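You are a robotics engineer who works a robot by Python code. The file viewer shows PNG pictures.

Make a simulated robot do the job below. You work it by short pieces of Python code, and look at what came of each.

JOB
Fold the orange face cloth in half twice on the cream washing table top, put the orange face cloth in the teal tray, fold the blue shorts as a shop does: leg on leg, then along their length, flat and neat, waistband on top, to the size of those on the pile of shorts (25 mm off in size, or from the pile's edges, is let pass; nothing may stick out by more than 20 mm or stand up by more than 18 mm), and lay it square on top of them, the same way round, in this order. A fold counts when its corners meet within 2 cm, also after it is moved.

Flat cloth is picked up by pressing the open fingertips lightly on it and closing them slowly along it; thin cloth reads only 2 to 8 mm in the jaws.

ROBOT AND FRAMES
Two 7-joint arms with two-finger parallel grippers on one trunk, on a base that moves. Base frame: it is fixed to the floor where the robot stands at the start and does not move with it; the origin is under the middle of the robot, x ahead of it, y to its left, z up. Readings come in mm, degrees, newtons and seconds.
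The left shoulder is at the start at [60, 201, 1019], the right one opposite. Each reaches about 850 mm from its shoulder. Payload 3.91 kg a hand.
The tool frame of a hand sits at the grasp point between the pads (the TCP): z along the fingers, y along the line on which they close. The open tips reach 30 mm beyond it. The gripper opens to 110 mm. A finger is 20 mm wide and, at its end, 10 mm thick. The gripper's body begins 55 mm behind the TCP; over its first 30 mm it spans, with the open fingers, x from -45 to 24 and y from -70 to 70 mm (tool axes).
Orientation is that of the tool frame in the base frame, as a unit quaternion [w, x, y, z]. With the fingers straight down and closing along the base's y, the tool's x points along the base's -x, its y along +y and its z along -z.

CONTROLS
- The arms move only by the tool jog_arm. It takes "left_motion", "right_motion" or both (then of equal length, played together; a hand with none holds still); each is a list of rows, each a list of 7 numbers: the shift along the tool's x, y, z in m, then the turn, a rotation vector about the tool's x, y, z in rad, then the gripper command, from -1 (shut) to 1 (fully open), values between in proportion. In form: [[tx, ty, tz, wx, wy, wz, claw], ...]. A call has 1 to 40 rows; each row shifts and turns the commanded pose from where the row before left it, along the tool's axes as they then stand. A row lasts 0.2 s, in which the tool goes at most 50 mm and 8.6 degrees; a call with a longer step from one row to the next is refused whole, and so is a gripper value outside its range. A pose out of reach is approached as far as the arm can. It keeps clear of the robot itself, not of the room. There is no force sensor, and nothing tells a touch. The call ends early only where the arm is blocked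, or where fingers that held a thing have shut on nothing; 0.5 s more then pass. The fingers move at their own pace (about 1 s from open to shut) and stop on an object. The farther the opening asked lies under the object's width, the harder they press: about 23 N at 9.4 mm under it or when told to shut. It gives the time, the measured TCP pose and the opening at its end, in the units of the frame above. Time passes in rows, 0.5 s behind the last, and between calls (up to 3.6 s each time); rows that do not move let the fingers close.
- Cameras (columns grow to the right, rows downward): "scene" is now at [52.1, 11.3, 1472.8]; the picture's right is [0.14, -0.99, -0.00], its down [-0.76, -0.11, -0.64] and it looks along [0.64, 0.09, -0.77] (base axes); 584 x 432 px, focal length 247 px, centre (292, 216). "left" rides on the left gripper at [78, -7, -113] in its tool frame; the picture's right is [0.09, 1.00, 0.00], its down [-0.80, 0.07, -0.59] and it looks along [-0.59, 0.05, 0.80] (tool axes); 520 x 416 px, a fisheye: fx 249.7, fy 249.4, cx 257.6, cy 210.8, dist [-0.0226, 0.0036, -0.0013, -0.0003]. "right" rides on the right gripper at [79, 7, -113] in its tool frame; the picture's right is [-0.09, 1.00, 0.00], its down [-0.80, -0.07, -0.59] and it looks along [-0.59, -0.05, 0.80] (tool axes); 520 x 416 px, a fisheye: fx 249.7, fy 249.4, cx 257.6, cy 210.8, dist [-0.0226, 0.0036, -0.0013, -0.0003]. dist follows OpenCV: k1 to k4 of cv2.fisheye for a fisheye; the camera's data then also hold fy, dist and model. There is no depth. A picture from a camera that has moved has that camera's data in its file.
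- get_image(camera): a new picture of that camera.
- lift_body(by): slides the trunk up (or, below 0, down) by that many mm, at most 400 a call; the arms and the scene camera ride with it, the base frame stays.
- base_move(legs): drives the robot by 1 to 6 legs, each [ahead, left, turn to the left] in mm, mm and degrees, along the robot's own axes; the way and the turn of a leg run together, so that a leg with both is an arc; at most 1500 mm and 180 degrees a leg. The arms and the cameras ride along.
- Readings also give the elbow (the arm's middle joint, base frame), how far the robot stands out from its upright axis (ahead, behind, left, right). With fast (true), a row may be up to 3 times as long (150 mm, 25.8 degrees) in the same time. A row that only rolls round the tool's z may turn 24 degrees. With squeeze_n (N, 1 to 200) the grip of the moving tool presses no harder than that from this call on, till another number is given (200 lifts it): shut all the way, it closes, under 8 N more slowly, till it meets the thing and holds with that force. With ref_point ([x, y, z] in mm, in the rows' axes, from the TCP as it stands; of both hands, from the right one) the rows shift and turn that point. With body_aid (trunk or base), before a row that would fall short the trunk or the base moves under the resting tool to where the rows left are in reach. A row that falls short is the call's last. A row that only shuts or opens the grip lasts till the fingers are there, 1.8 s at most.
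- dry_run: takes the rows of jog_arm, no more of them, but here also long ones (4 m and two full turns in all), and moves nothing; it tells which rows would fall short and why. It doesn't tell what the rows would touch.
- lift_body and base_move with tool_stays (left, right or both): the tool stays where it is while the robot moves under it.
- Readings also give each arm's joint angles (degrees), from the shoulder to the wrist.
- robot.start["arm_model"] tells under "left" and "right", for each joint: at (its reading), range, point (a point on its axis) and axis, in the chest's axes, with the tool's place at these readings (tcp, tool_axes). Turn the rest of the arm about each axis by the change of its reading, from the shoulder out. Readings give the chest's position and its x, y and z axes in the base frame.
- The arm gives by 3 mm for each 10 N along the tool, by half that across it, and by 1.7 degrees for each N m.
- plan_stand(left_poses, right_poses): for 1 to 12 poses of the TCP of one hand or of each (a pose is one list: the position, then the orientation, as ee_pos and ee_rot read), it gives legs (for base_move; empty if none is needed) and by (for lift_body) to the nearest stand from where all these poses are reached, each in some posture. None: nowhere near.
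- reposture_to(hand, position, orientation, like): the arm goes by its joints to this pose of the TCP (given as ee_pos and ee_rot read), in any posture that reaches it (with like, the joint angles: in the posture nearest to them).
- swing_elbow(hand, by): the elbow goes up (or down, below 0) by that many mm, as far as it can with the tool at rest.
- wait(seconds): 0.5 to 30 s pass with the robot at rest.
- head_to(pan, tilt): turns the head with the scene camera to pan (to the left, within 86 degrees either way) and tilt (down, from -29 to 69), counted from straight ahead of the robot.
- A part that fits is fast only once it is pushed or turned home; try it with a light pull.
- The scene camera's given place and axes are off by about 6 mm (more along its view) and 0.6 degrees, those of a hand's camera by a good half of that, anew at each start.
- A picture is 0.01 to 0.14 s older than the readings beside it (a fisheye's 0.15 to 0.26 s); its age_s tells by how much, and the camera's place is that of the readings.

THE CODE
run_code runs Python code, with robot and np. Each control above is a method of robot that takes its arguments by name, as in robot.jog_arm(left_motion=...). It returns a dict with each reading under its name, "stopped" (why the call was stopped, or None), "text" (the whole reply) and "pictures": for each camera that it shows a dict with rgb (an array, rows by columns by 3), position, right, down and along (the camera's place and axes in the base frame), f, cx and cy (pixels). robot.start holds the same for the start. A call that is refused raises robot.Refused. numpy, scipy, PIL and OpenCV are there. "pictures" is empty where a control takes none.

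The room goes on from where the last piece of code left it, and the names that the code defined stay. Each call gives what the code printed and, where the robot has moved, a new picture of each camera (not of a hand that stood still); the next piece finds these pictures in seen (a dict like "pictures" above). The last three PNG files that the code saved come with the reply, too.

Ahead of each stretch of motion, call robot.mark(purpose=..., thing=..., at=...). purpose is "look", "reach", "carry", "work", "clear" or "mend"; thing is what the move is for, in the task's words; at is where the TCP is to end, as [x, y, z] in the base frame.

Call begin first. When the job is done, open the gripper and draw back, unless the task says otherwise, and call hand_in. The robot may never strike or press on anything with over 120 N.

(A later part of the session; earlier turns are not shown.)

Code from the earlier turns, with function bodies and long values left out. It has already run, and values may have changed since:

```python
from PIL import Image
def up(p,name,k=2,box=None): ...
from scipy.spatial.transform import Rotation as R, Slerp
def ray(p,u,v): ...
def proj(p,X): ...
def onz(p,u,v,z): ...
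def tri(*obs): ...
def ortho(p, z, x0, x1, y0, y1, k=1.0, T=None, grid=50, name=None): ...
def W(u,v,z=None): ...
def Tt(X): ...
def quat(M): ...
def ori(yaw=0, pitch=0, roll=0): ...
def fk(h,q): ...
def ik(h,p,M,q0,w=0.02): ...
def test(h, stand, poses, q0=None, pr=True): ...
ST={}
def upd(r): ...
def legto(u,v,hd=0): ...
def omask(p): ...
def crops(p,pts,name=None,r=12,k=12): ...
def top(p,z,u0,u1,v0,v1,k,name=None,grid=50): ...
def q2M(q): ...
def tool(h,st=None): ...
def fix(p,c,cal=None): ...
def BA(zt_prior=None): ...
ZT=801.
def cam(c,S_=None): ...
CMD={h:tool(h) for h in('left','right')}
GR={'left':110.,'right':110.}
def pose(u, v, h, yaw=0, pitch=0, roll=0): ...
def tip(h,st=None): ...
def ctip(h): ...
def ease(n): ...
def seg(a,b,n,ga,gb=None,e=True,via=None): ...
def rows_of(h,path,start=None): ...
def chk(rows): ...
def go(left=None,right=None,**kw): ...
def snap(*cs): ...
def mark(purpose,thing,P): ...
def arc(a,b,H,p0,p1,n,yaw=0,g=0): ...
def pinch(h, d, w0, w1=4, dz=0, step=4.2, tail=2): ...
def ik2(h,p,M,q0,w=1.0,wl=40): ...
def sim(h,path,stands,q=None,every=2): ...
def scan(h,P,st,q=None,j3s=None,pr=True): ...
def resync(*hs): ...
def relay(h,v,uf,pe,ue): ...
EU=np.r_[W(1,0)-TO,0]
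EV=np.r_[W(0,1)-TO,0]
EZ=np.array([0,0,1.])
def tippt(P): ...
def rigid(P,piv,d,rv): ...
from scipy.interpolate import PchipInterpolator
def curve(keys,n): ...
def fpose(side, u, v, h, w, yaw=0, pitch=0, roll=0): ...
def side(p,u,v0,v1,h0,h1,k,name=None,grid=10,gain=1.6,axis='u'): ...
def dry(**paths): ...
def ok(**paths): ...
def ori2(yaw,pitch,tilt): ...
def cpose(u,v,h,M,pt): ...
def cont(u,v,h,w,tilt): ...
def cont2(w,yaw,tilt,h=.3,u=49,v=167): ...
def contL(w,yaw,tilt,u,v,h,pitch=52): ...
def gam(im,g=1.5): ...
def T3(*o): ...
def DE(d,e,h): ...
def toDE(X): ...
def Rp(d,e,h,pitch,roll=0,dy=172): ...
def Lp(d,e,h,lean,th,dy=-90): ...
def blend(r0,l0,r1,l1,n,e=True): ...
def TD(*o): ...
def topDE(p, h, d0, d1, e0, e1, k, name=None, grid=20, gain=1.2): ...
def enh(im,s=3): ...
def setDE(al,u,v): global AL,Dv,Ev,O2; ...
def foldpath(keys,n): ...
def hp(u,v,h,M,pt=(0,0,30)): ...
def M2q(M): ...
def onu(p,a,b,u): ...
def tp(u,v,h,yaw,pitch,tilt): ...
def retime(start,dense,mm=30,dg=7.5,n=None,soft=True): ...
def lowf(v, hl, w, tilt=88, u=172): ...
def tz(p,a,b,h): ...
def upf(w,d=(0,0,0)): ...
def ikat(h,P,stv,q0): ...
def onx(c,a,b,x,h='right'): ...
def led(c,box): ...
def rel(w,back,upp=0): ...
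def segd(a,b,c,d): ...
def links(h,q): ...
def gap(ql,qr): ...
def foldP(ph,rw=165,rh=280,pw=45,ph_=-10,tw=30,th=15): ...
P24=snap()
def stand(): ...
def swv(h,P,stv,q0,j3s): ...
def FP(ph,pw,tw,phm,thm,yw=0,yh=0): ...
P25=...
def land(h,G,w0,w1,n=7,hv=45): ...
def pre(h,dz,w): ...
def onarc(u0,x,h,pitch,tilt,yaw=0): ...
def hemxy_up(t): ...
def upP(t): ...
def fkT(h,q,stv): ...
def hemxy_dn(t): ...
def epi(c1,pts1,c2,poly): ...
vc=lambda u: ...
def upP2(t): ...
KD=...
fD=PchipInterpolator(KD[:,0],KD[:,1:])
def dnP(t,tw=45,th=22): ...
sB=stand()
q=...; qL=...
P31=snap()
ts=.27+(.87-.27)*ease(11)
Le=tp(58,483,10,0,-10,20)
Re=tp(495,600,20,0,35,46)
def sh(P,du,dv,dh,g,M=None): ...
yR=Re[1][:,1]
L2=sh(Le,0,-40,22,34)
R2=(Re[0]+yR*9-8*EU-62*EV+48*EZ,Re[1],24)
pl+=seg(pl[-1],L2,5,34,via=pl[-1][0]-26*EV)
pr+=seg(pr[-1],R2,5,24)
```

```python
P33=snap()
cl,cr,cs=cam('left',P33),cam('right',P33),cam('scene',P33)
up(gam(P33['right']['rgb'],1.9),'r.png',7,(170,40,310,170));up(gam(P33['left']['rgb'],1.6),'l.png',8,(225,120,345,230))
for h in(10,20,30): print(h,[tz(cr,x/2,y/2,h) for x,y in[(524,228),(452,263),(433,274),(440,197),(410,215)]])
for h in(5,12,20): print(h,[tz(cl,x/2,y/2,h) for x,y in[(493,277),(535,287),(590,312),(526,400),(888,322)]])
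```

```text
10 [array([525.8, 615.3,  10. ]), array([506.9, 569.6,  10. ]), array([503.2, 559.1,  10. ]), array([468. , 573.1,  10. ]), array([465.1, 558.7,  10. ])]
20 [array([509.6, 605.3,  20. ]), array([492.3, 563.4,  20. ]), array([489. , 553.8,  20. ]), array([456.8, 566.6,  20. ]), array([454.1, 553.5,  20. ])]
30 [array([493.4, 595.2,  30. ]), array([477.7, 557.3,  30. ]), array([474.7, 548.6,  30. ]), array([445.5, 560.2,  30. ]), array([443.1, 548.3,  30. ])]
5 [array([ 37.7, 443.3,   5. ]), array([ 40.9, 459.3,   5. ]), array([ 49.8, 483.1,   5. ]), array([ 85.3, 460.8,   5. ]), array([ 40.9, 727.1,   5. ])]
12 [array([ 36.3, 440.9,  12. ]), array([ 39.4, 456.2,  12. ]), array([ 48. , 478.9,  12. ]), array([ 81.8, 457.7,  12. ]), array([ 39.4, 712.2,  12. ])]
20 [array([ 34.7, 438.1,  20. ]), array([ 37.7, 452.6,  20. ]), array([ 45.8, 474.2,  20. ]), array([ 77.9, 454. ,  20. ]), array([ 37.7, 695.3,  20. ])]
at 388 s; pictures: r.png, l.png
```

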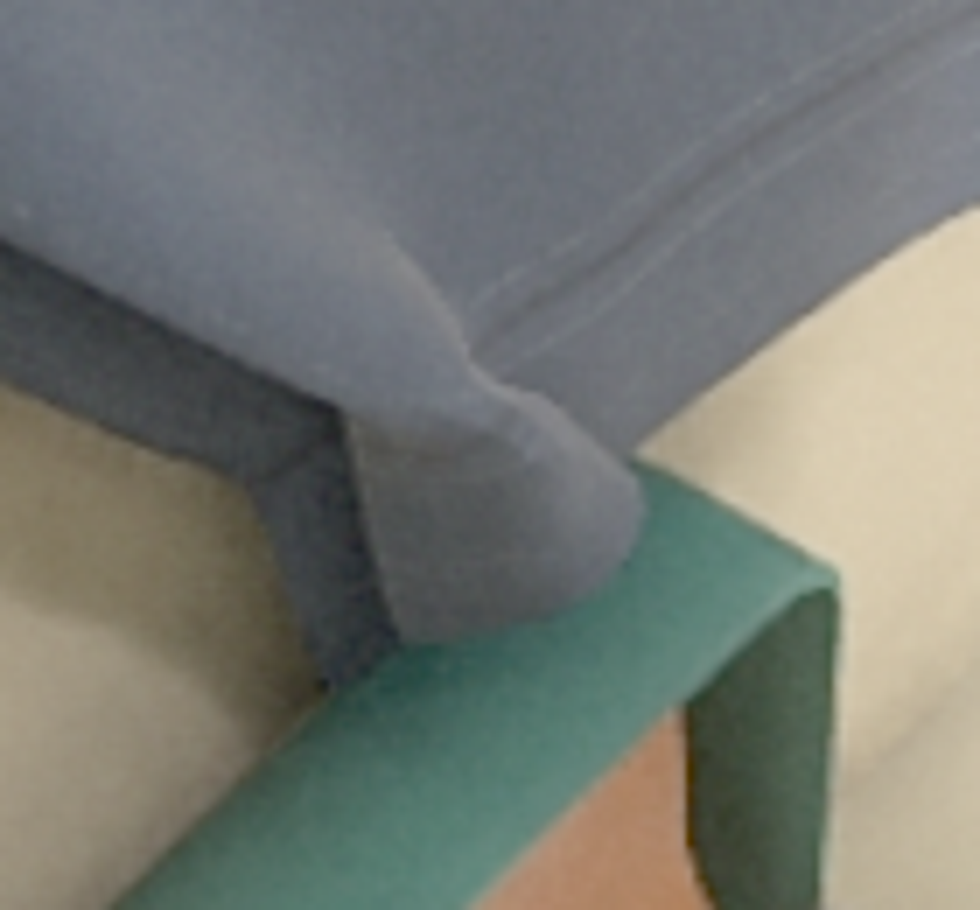

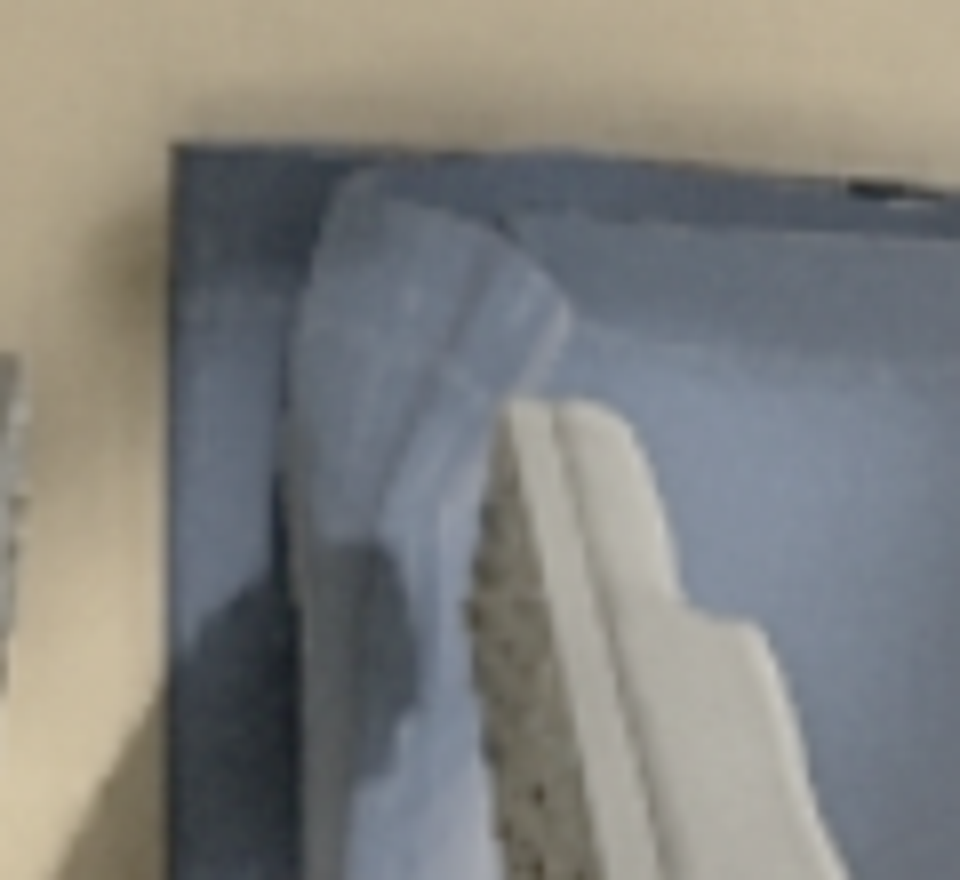

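```python
def keypath(h,keys,mm=22,dg=7,n=None):
    # keys: (u,v,h,yaw,pitch,tilt,g), smooth through them from the present command
    P=[(*CMD[h],GR[h])]+[(*tp(*k[:6]),k[6]) for k in keys]
    T=np.array([tippt(p) for p in P]);s=np.r_[0,np.cumsum(np.sqrt(np.linalg.norm(np.diff(T,axis=0),axis=1)+1))]
    f=PchipInterpolator(s,T);sl=Slerp(s,R.from_matrix([p[1] for p in P]));d=[]
    for t in np.linspace(0,s[-1],160)[1:]:
        M=sl(min(t,s[-1])).as_matrix();d.append((f(t)-30*M[:,2],M,float(np.interp(t,s,[p[2] for p in P]))))
    return retime(CMD[h],d,mm,dg,n=n)
print(GR)
pl=keypath('left',[(58,452,58,0,-10,18,20),(58,492,56,0,-10,16,0),(58,514,32,0,-10,14,0),(58,508,13,0,-10,12,0)],n=9)
pr=keypath('right',[(492,590,72,0,35,38,8),(495,630,50,0,35,28,0),(495,632,24,0,35,22,0)],n=9)
pl+=seg(pl[-1],tp(58,468,10.5,0,-10,8),6,0);pr+=seg(pr[-1],tp(495,590,20,0,35,14),6,0)
if ok(left=pl,right=pr):
    mark('work','blue shorts',pr[-1]);go(left=pl,right=pr)
    P34=snap()
    up(gam(P34['right']['rgb'],1.9),'r.png',4,(130,50,390,260));up(gam(P34['left']['rgb'],1.6),'l.png',4,(130,70,390,260))
```

```text
{'left': np.float64(34.0), 'right': np.float64(24.0)}
every row is in reach
left t 391.2 tip [ 58.2 467.9  10. ] cmd [ 58.  468.    8.9] rot err 0.5 w 0.0 q [-40.  72.  13.  92. -32.  49.  78.] chest z 1114.2
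right t 391.2 tip [495.5 590.2  14.8] cmd [495.  590.   14.7] rot err 0.4 w 0.0 q [  2.  79.  26.  62. -89.  28.  72.] chest z 1114.2
at 391 s; pictures: scene, right, left, r.png, l.png
```

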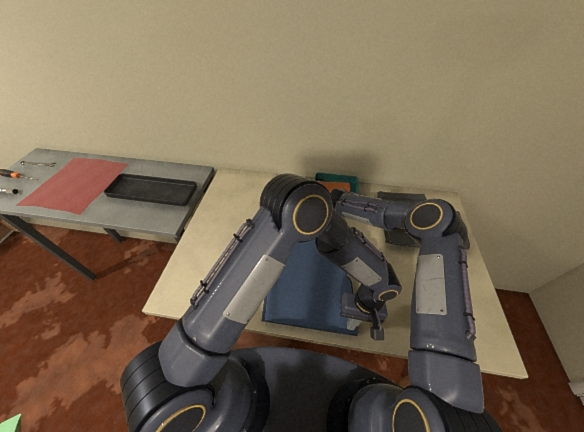

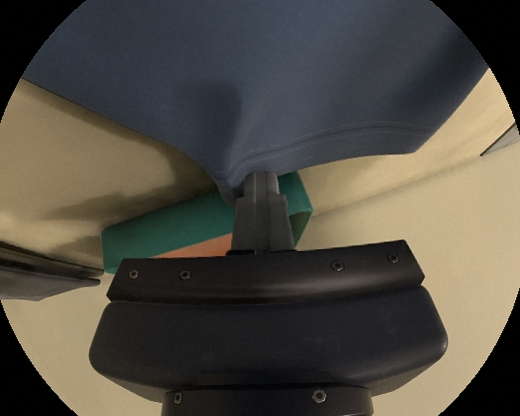

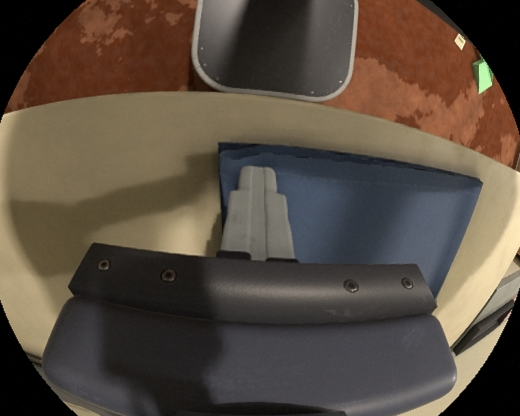

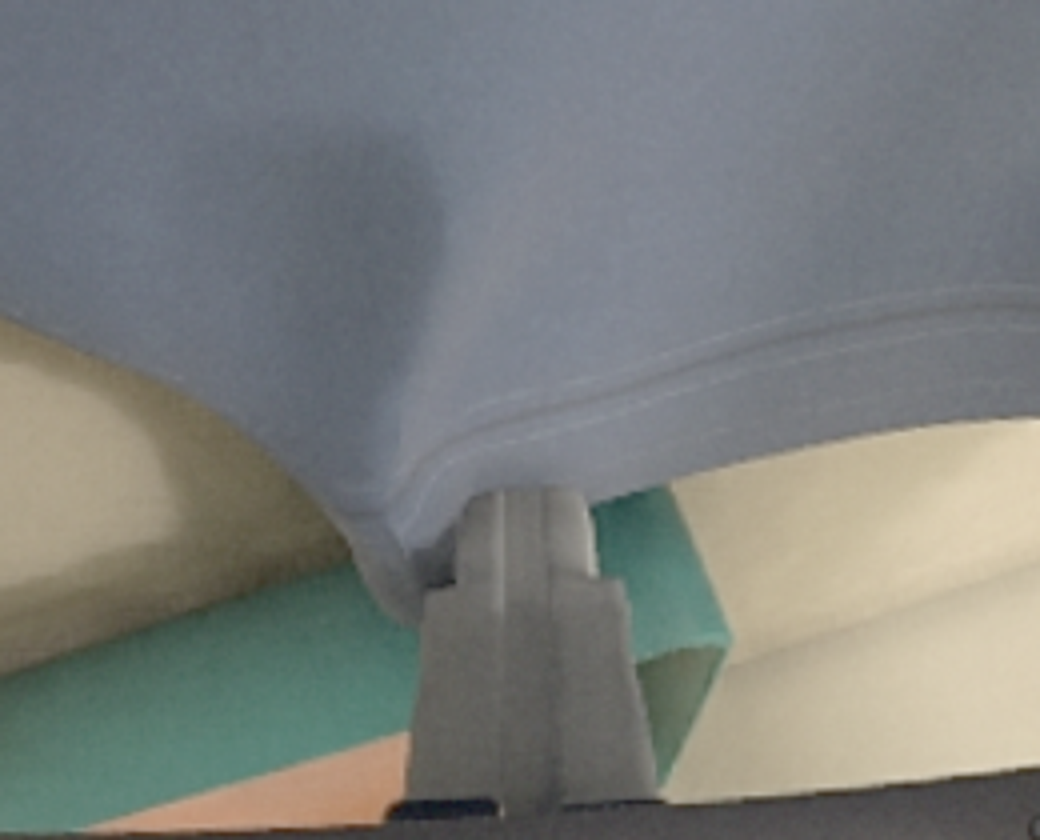

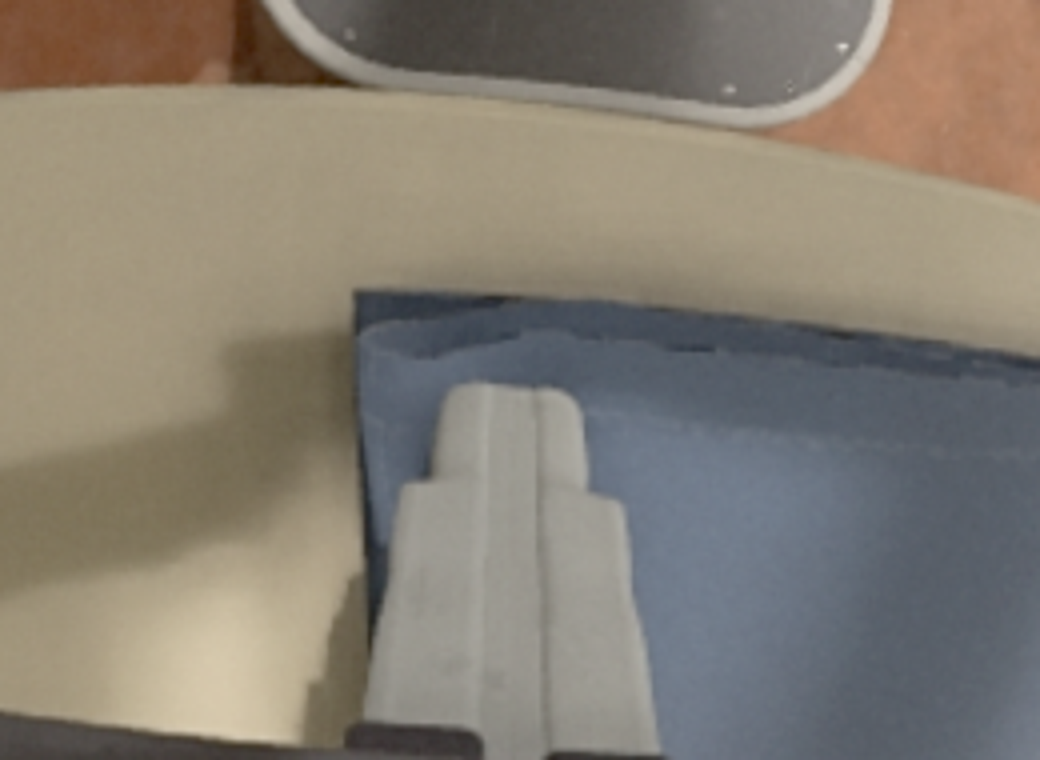

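```python
pl=seg(CMD['left'],tp(57,463,9.5,0,-10,4),4,0)+seg(tp(57,463,9.5,0,-10,4),tp(57,463,5.5,0,-10,2),3,0)
pr=seg(CMD['right'],tp(497,570,21,0,35,10),4,0)+seg(tp(497,570,21,0,35,10),tp(497,568,13,0,35,4),3,0)
if ok(left=pl,right=pr):
    go(left=pl,right=pr)
    P35=snap()
    up(gam(P35['right']['rgb'],1.9),'r.png',4,(130,50,390,260));up(gam(P35['left']['rgb'],1.6),'l.png',4,(130,70,390,260))
```

```text
every row is in reach
left t 393.0 tip [ 57.  462.7   4.6] cmd [ 57.  463.    3.9] rot err 0.4 w 0.0 q [-37.  72.  15.  96. -34.  42.  78.] chest z 1114.3
right t 393.0 tip [497.6 568.5   7.8] cmd [497.  568.    7.6] rot err 0.4 w 0.0 q [ -1.  79.  22.  60. -90.  34.  70.] chest z 1114.3
at 393 s; pictures: scene, right, left, r.png, l.png
```

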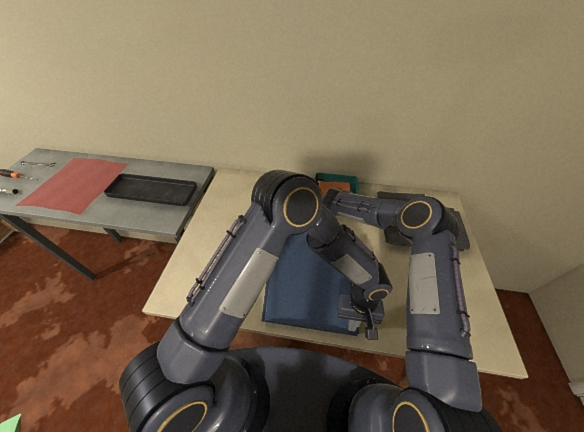

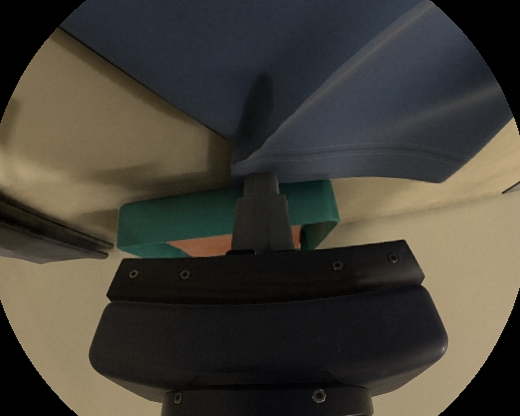

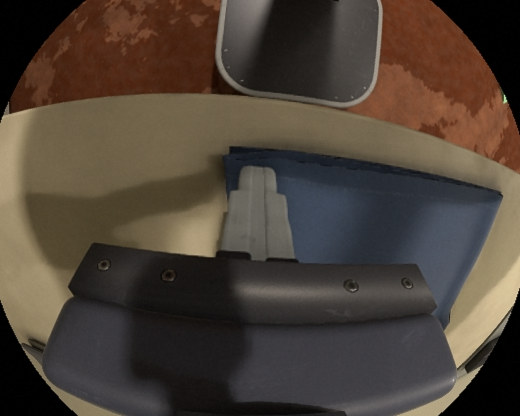

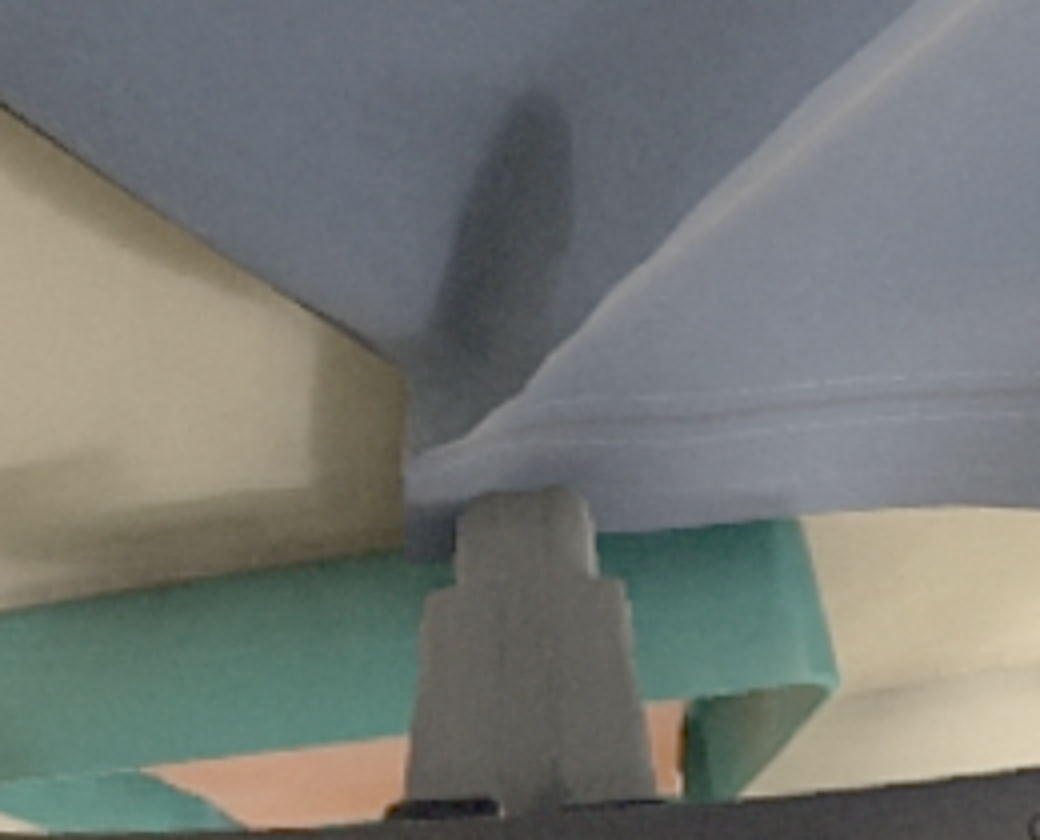

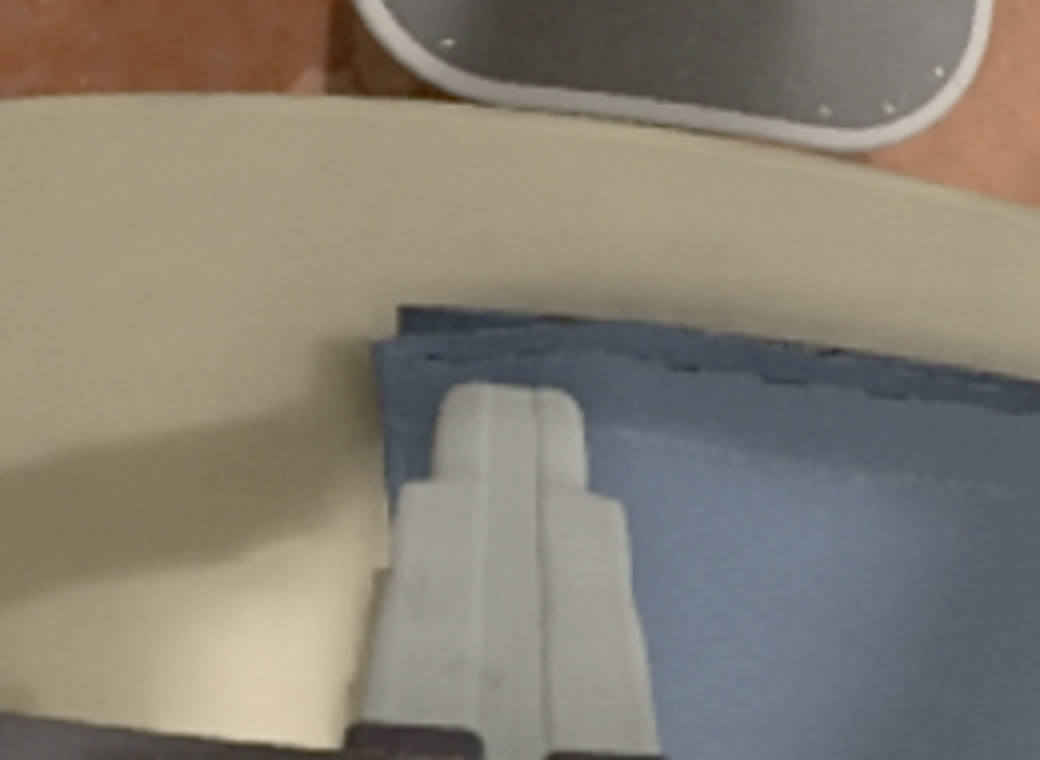

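```python
cl,cr,cs=cam('left',P35),cam('right',P35),cam('scene',P35)
a=top(cam('right',P34),ZT+10,380,560,480,800,3,grid=20);b=top(cr,ZT+10,380,560,480,800,3,grid=20)
Image.fromarray(gam(np.vstack([a,b]),1.8)).save('t.png')
print(tz(cl,130+399/4,70+307/4,3),tz(cl,130+373/4,70+342/4,6))
```

```text
[ 37.8 445.    3. ] [ 42.7 441.6   6. ]
at 393 s; pictures: t.png
```

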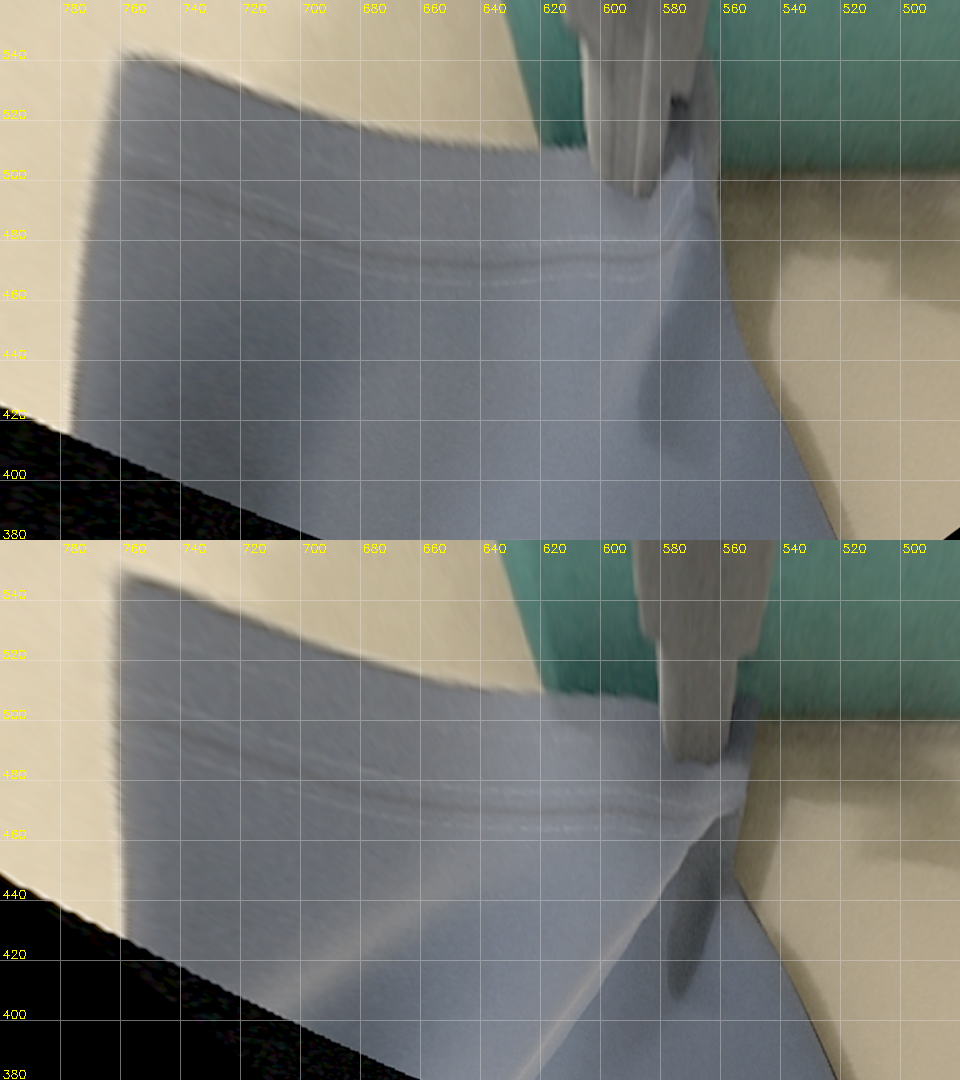

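```python
pr=seg(CMD['right'],tp(496,580,13.5,0,35,2),4,0)+seg(tp(496,580,13.5,0,35,2),tp(496,580,11,0,35,1),2,0)
go(right=pr)
upd(robot.wait(seconds=3))
P36=snap()
Lu=tp(75,480,75,0,-10,2);Ru=tp(478,590,85,0,35,1)
pl=seg(CMD['left'],Lu,5,0,via=CMD['left'][0]+[0,0,45]);pr=seg(CMD['right'],Ru,5,0,via=CMD['right'][0]+[0,0,45])
mark('clear','blue shorts',Ru);go(left=pl,right=pr)
P37=snap()
up(gam(P36['right']['rgb'],1.9),'r0.png',2);up(gam(P37['right']['rgb'],1.9),'r.png',2);up(gam(P37['left']['rgb'],1.6),'l.png',2)
```

```text
right t 394.7 tip [496.  580.5   6. ] cmd [496.  580.    5.6] rot err 0.5 w 0.0 q [ -4.  81.  22.  58. -90.  37.  70.] chest z 1114.3
left t 399.1 tip [ 74.7 480.5  74.1] cmd [ 75.  480.   73.4] rot err 0.4 w 0.0 q [-34.  61.  18.  98. -31.  50.  73.] chest z 1114.3
right t 399.1 tip [477.8 590.7  80.2] cmd [478.  590.   79.6] rot err 0.5 w 0.0 q [ -5.  72.  25.  66. -87.  42.  70.] chest z 1114.3
at 399 s; pictures: scene, right, left, r0.png, r.png, l.png
```

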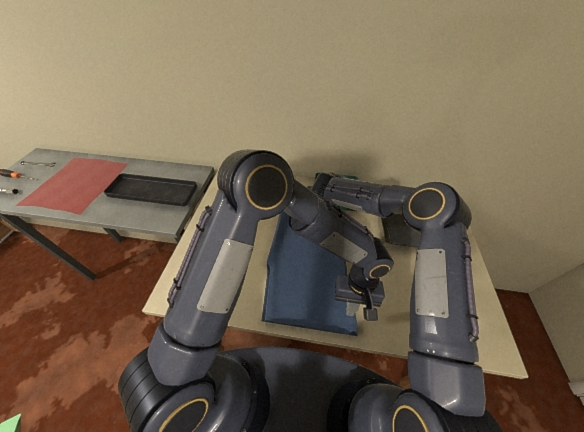

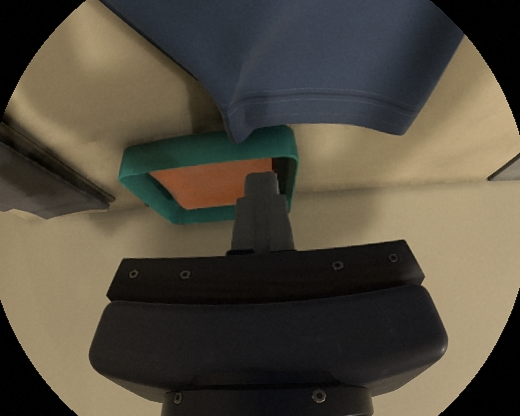

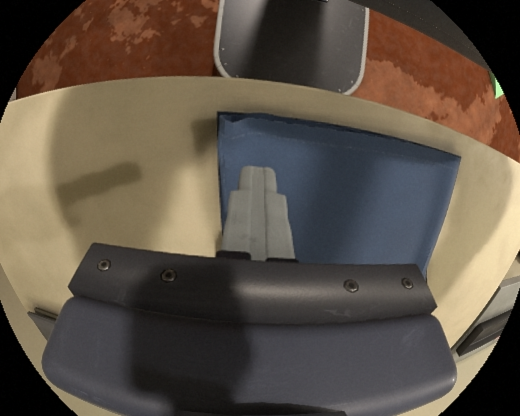

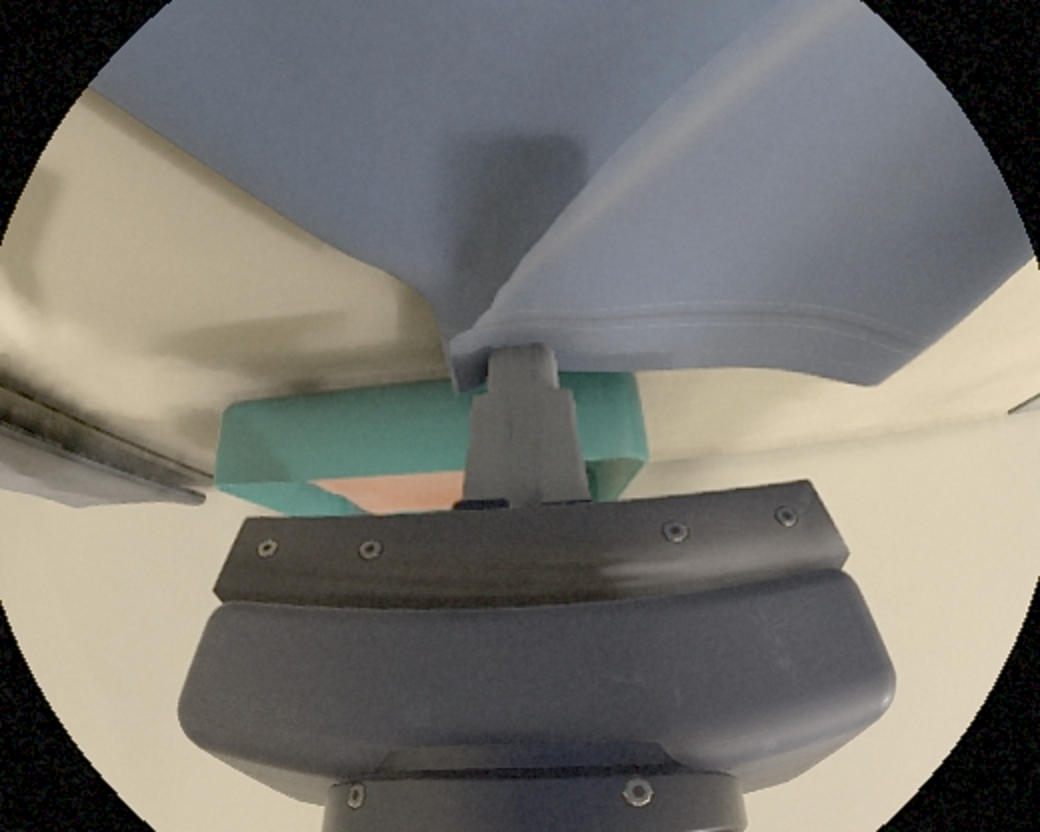

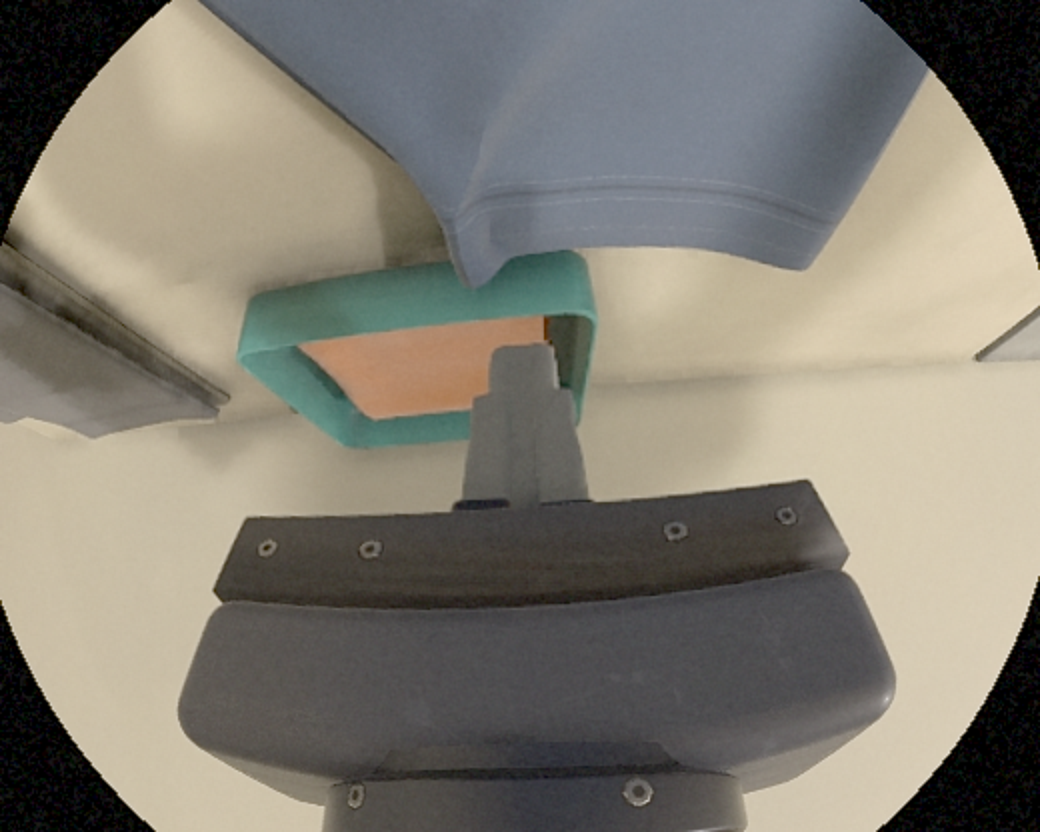

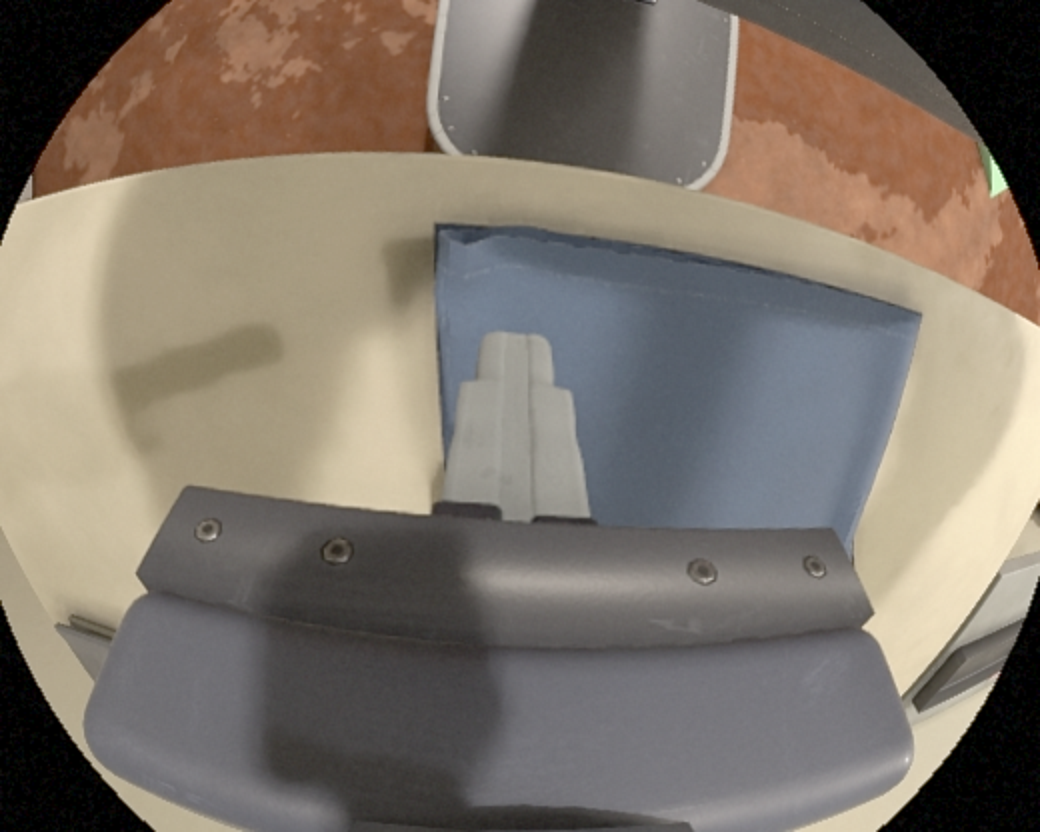

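```python
c36,c37=cam('right',P36),cam('right',P37)
print('fold top corner',T3((c36,876/2,386/2),(c37,805/2,270/2)))
print('band seam at fold',T3((c36,912/2,345/2),(c37,829/2,229/2)))
cs=cam('scene',P37)
up(gam(P37['scene']['rgb'],1.6),'s.png',6,(235,165,395,345))
up(gam(P37['right']['rgb'],2.0),'r.png',8,(185,60,305,160))
for h in(10,20,30,40): print(h,tz(c37,474/2,288/2,h),tz(c37,450/2,222/2,h),tz(c37,620/2,246/2,h))
```

```text
fold top corner (array([525.1, 744.1,  16.4]), [2.0, 2.0])
band seam at fold (array([498.3, 750.8,   8.5]), [1.8, 1.8])
10 [535.6 568.1  10. ] [483.8 565.   10. ] [510.5 640.   10. ]
20 [521.3 569.8  20. ] [473.1 566.9  20. ] [497.9 636.8  20. ]
30 [507.  571.6  30. ] [462.3 568.9  30. ] [485.3 633.6  30. ]
40 [492.7 573.3  40. ] [451.6 570.8  40. ] [472.7 630.4  40. ]
at 399 s; pictures: s.png, r.png
```

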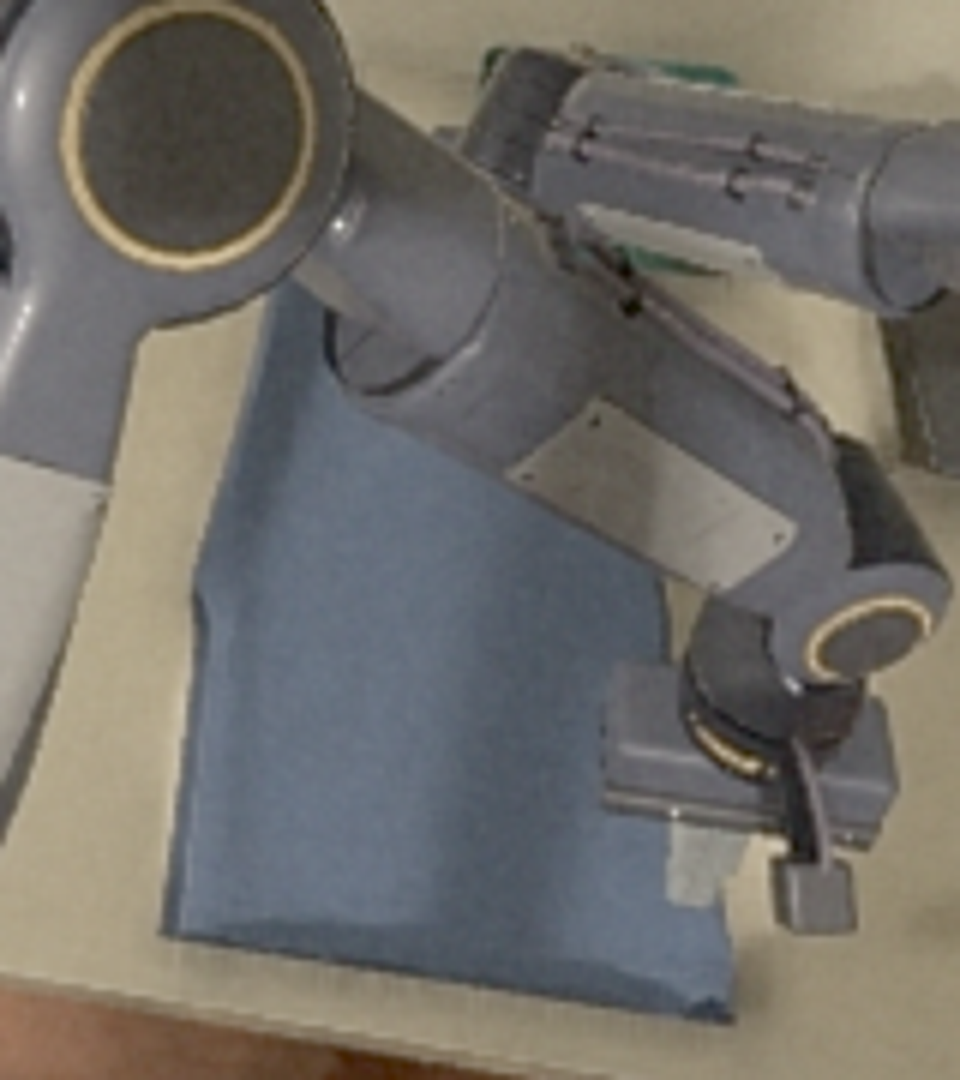

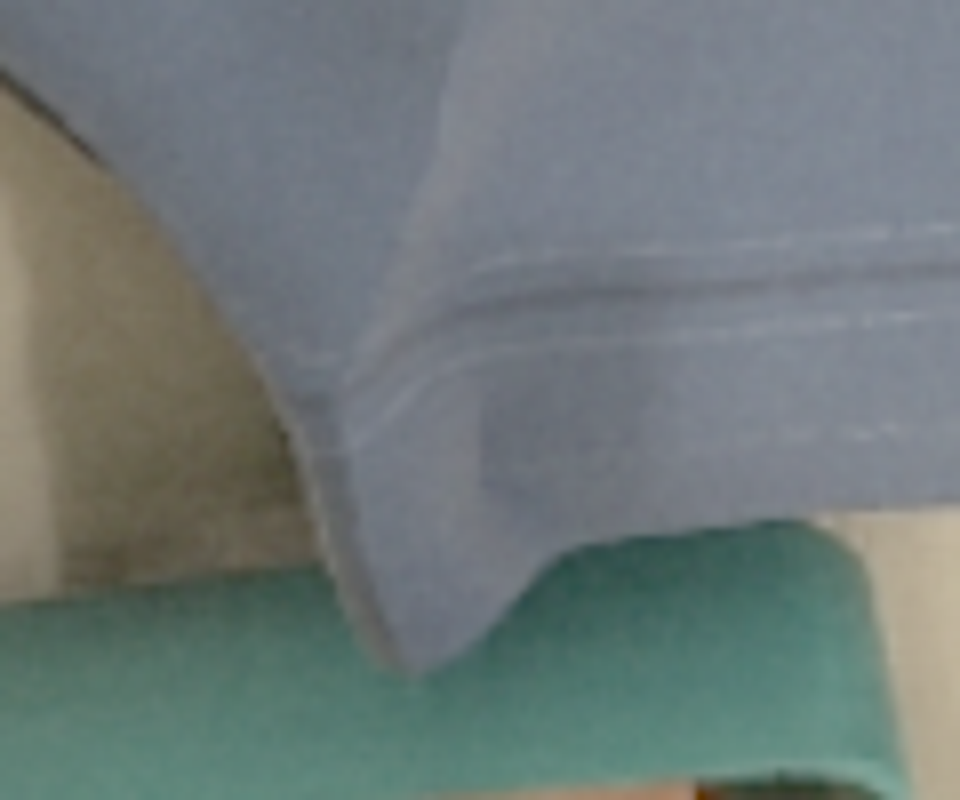

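```python
s33,r33=cam('scene',P33),cam('right',P33)
print(T3((s33,235+283/6,165+217/6),(r33,672/2,118/2)))
print(T3((s33,235+283/6,165+217/6),(r33,672/2,118/2),(c37,805/2,270/2),(c36,876/2,386/2)))
print(T3((r33,672/2,118/2),(c37,805/2,270/2)))
s25=cam('scene',P25)
a=top(s25,ZT+30,340,700,0,400,2.2,grid=20);b=top(cam('scene',P24),ZT+30,340,700,0,400,2.2,grid=20)
Image.fromarray(gam(np.hstack([a,b]),1.5)).save('t.png')
up(gam(P37['right']['rgb'],2.0),'r.png',8,(0,100,130,230))
```

```text
(array([520.2, 745.2,  17.3]), [2.3, 2.3])
(array([521.9, 743.9,  17.1]), [3.9, 1.8, 0.2, 4.0])
(array([519.4, 741.8,  19.7]), [0.5, 0.5])
at 399 s; pictures: t.png, r.png
```

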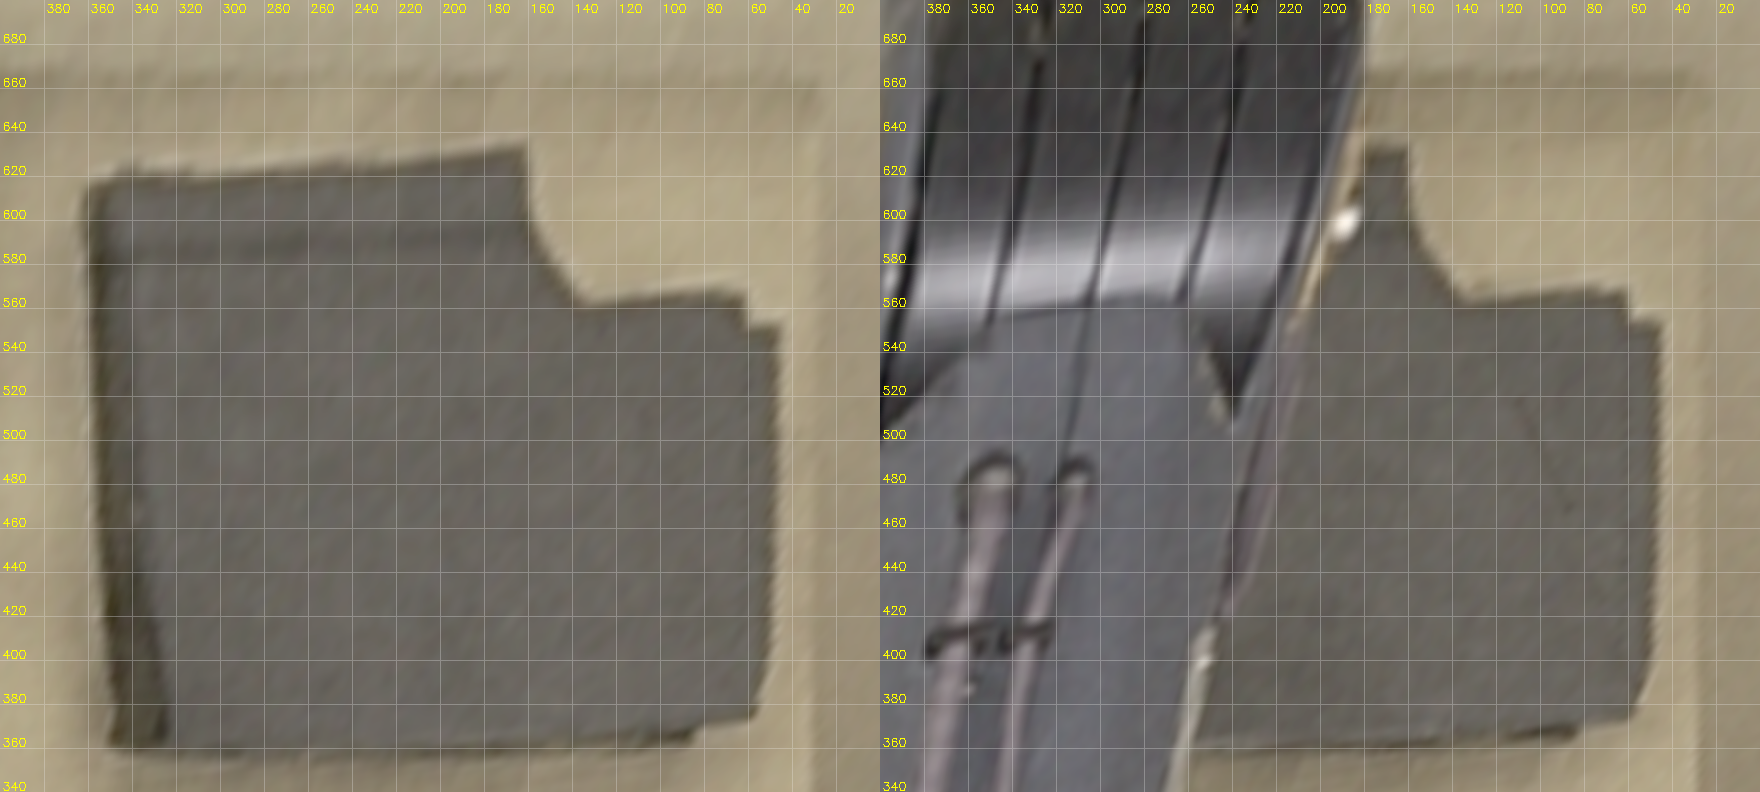

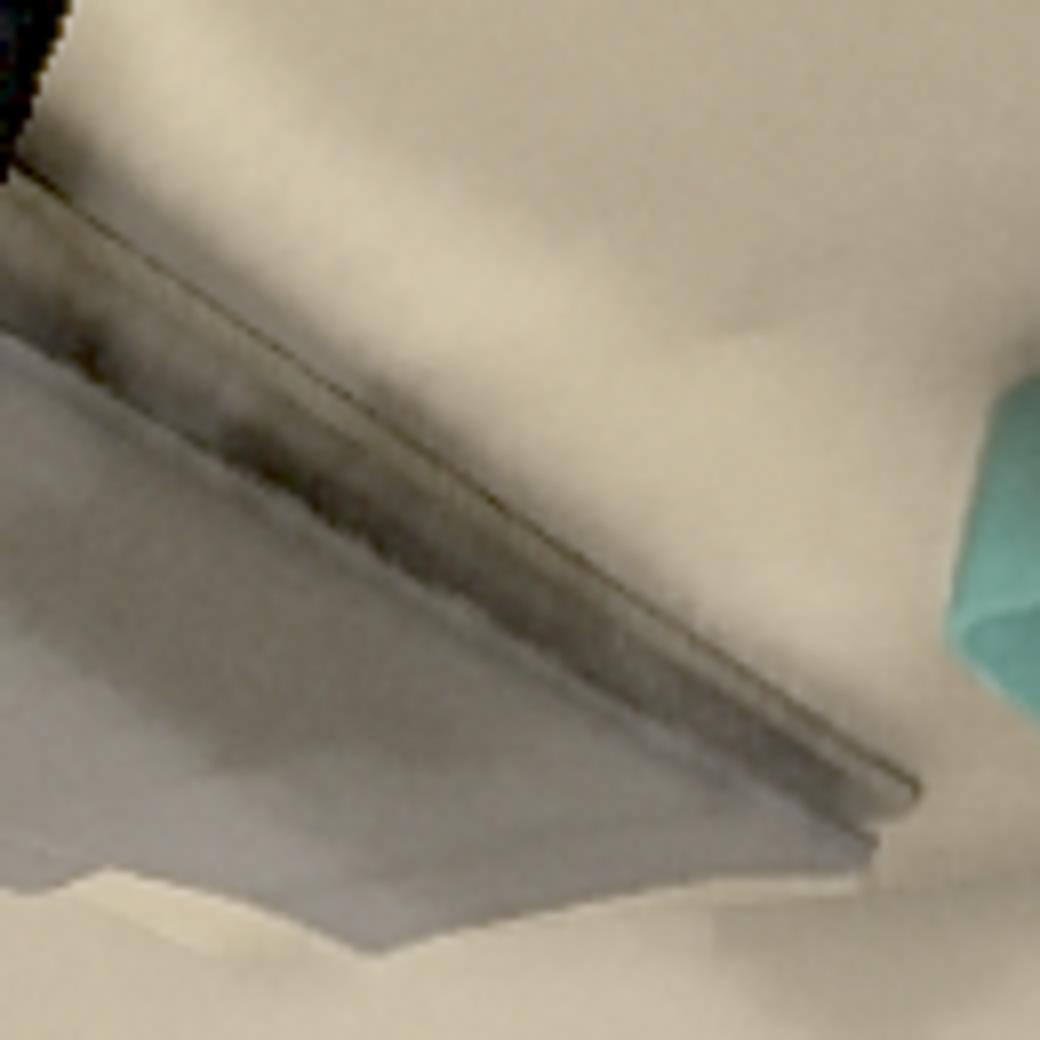

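```python
def HP(h,u,v,hh,fw,rot=0):
    # jaws closing along u, camera outward, fingers tipped forward by fw
    return tp(u,v,hh,(-90 if h=='left' else 90)+rot,0,fw if h=='left' else -fw)
sB=stand();print(sB)
for h,v0,v1 in(('left',722,310),('right',505,93)):
    q=np.array(ST[h+'_joint angles']);print(h)
    for (u,v,hh,fw,st) in[(240,v0,60,0,sB),(240,v0,2,0,sB),(260,v0,150,15,sB),(300,v0,300,30,sB),(330,v0,330,40,sB),(630,v1,320,50,(-170,330,1114,0)),(520,v1,180,55,(-170,330,1114,0)),(400,v1,52,65,(-170,330,1114,0)),(340,v1,70,65,(-170,330,1114,0))]:
        q,e=ikat(h,HP(h,u,v,hh,fw),st,q);print('  ',u,hh,fw,'e %.0f'%e,q.round(),(fk(h,q)[2][3]+np.array(st[:3])-[0,0,ZT]).round())
```

```text
[-232.3  593.5 1114.3    0.5]
left
   240 60 0 e 0 [  9.  52.  25.  99. -55.  50. -39.] [ 90. 905. 494.]
   240 2 0 e 0 [  9.  60.  21.  98. -61.  44. -36.] [114. 895. 460.]
   260 150 15 e 0 [  6.  37.  26. 107. -60.  45. -32.] [ 30. 907. 559.]
   300 300 30 e 0 [  4.  23.  32. 101. -56.  50. -38.] [-42. 910. 603.]
   330 330 40 e 0 [  2.  22.  30. 101. -65.  45. -31.] [-49. 907. 607.]
   630 320 50 e 0 [-19.  69.  24.  33. -72.  51. -46.] [187. 478. 462.]
   520 180 55 e 0 [ -10.   63.   25.   82. -118.   48.   13.] [184. 535. 477.]
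   400 52 65 e 0 [ -23.   76.    5.  103. -145.   68.   63.] [191. 441. 435.]
   340 70 65 e 0 [ -34.   73.   -0.  114. -139.   71.   73.] [157. 396. 468.]
right
   240 60 0 e 0 [ 17.  61.  44.  98. -70.  63. -27.] [110. 254. 436.]
   240 2 0 e 0 [ 17.  68.  39.  96. -76.  58. -25.] [125. 261. 402.]
   260 150 15 e 0 [ 16.  48.  48. 106. -75.  60. -20.] [ 66. 248. 503.]
   300 300 30 e 0 [ 15.  34.  56. 100. -71.  64. -25.] [  7. 249. 561.]
   330 330 40 e 0 [ 14.  32.  55. 100. -80.  60. -21.] [ -0. 252. 568.]
   630 320 50 e 0 [ 18.  57.  52.  52. -82.  47. -61.] [158. -17. 455.]
   520 180 55 e 0 [  42.   61.   60.   95. -131.   44.  -16.] [ 109. -114.  397.]
   400 52 65 e 35 [  79.  117.   85.  116. -163.   54.  -56.] [-53. -96.  68.]
   340 70 65 e 35 [  88.  117.   83.  128. -163.   58.  -56.] [-101. -102.   66.]
at 399 s; pictures: none, as the robot has not moved
```

```python
Lg=HP('left',240,722,55,0)
pl=retime(CMD['left'],seg(CMD['left'],Lg,40,0,72,e=False,via=(CMD['left'][0]+Lg[0])/2+[0,0,40]),mm=40,dg=8)
Rp=tp(496,570,2+2.9,0,18,0)
pr=seg(CMD['right'],tp(496,572,48,0,18,0),6,0)+seg(tp(496,572,48,0,18,0),Rp,len(pl)-6,0)
print(len(pl))
if ok(left=pl,right=pr):
    mark('work','blue shorts',Rp);go(left=pl,right=pr)
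    P38=snap()
    up(gam(P38['right']['rgb'],1.9),'r.png',4,(130,50,390,260));up(gam(P38['left']['rgb'],1.6),'l.png',2)
```

```text
13
every row is in reach
left t 403.0 tip [238.6 722.9  55.9] cmd [240. 722.  55.] rot err 0.1 w 72.8 q [ 11.  52.  27. 101. -58.  50. -36.] chest z 1114.5
right t 403.0 tip [496.8 571.1   4.5] cmd [496. 570.   2.] rot err 0.4 w 0.0 q [ -4.  89.  33.  35. -68.  57.  37.] chest z 1114.5
at 403 s; pictures: scene, right, left, r.png, l.png
```

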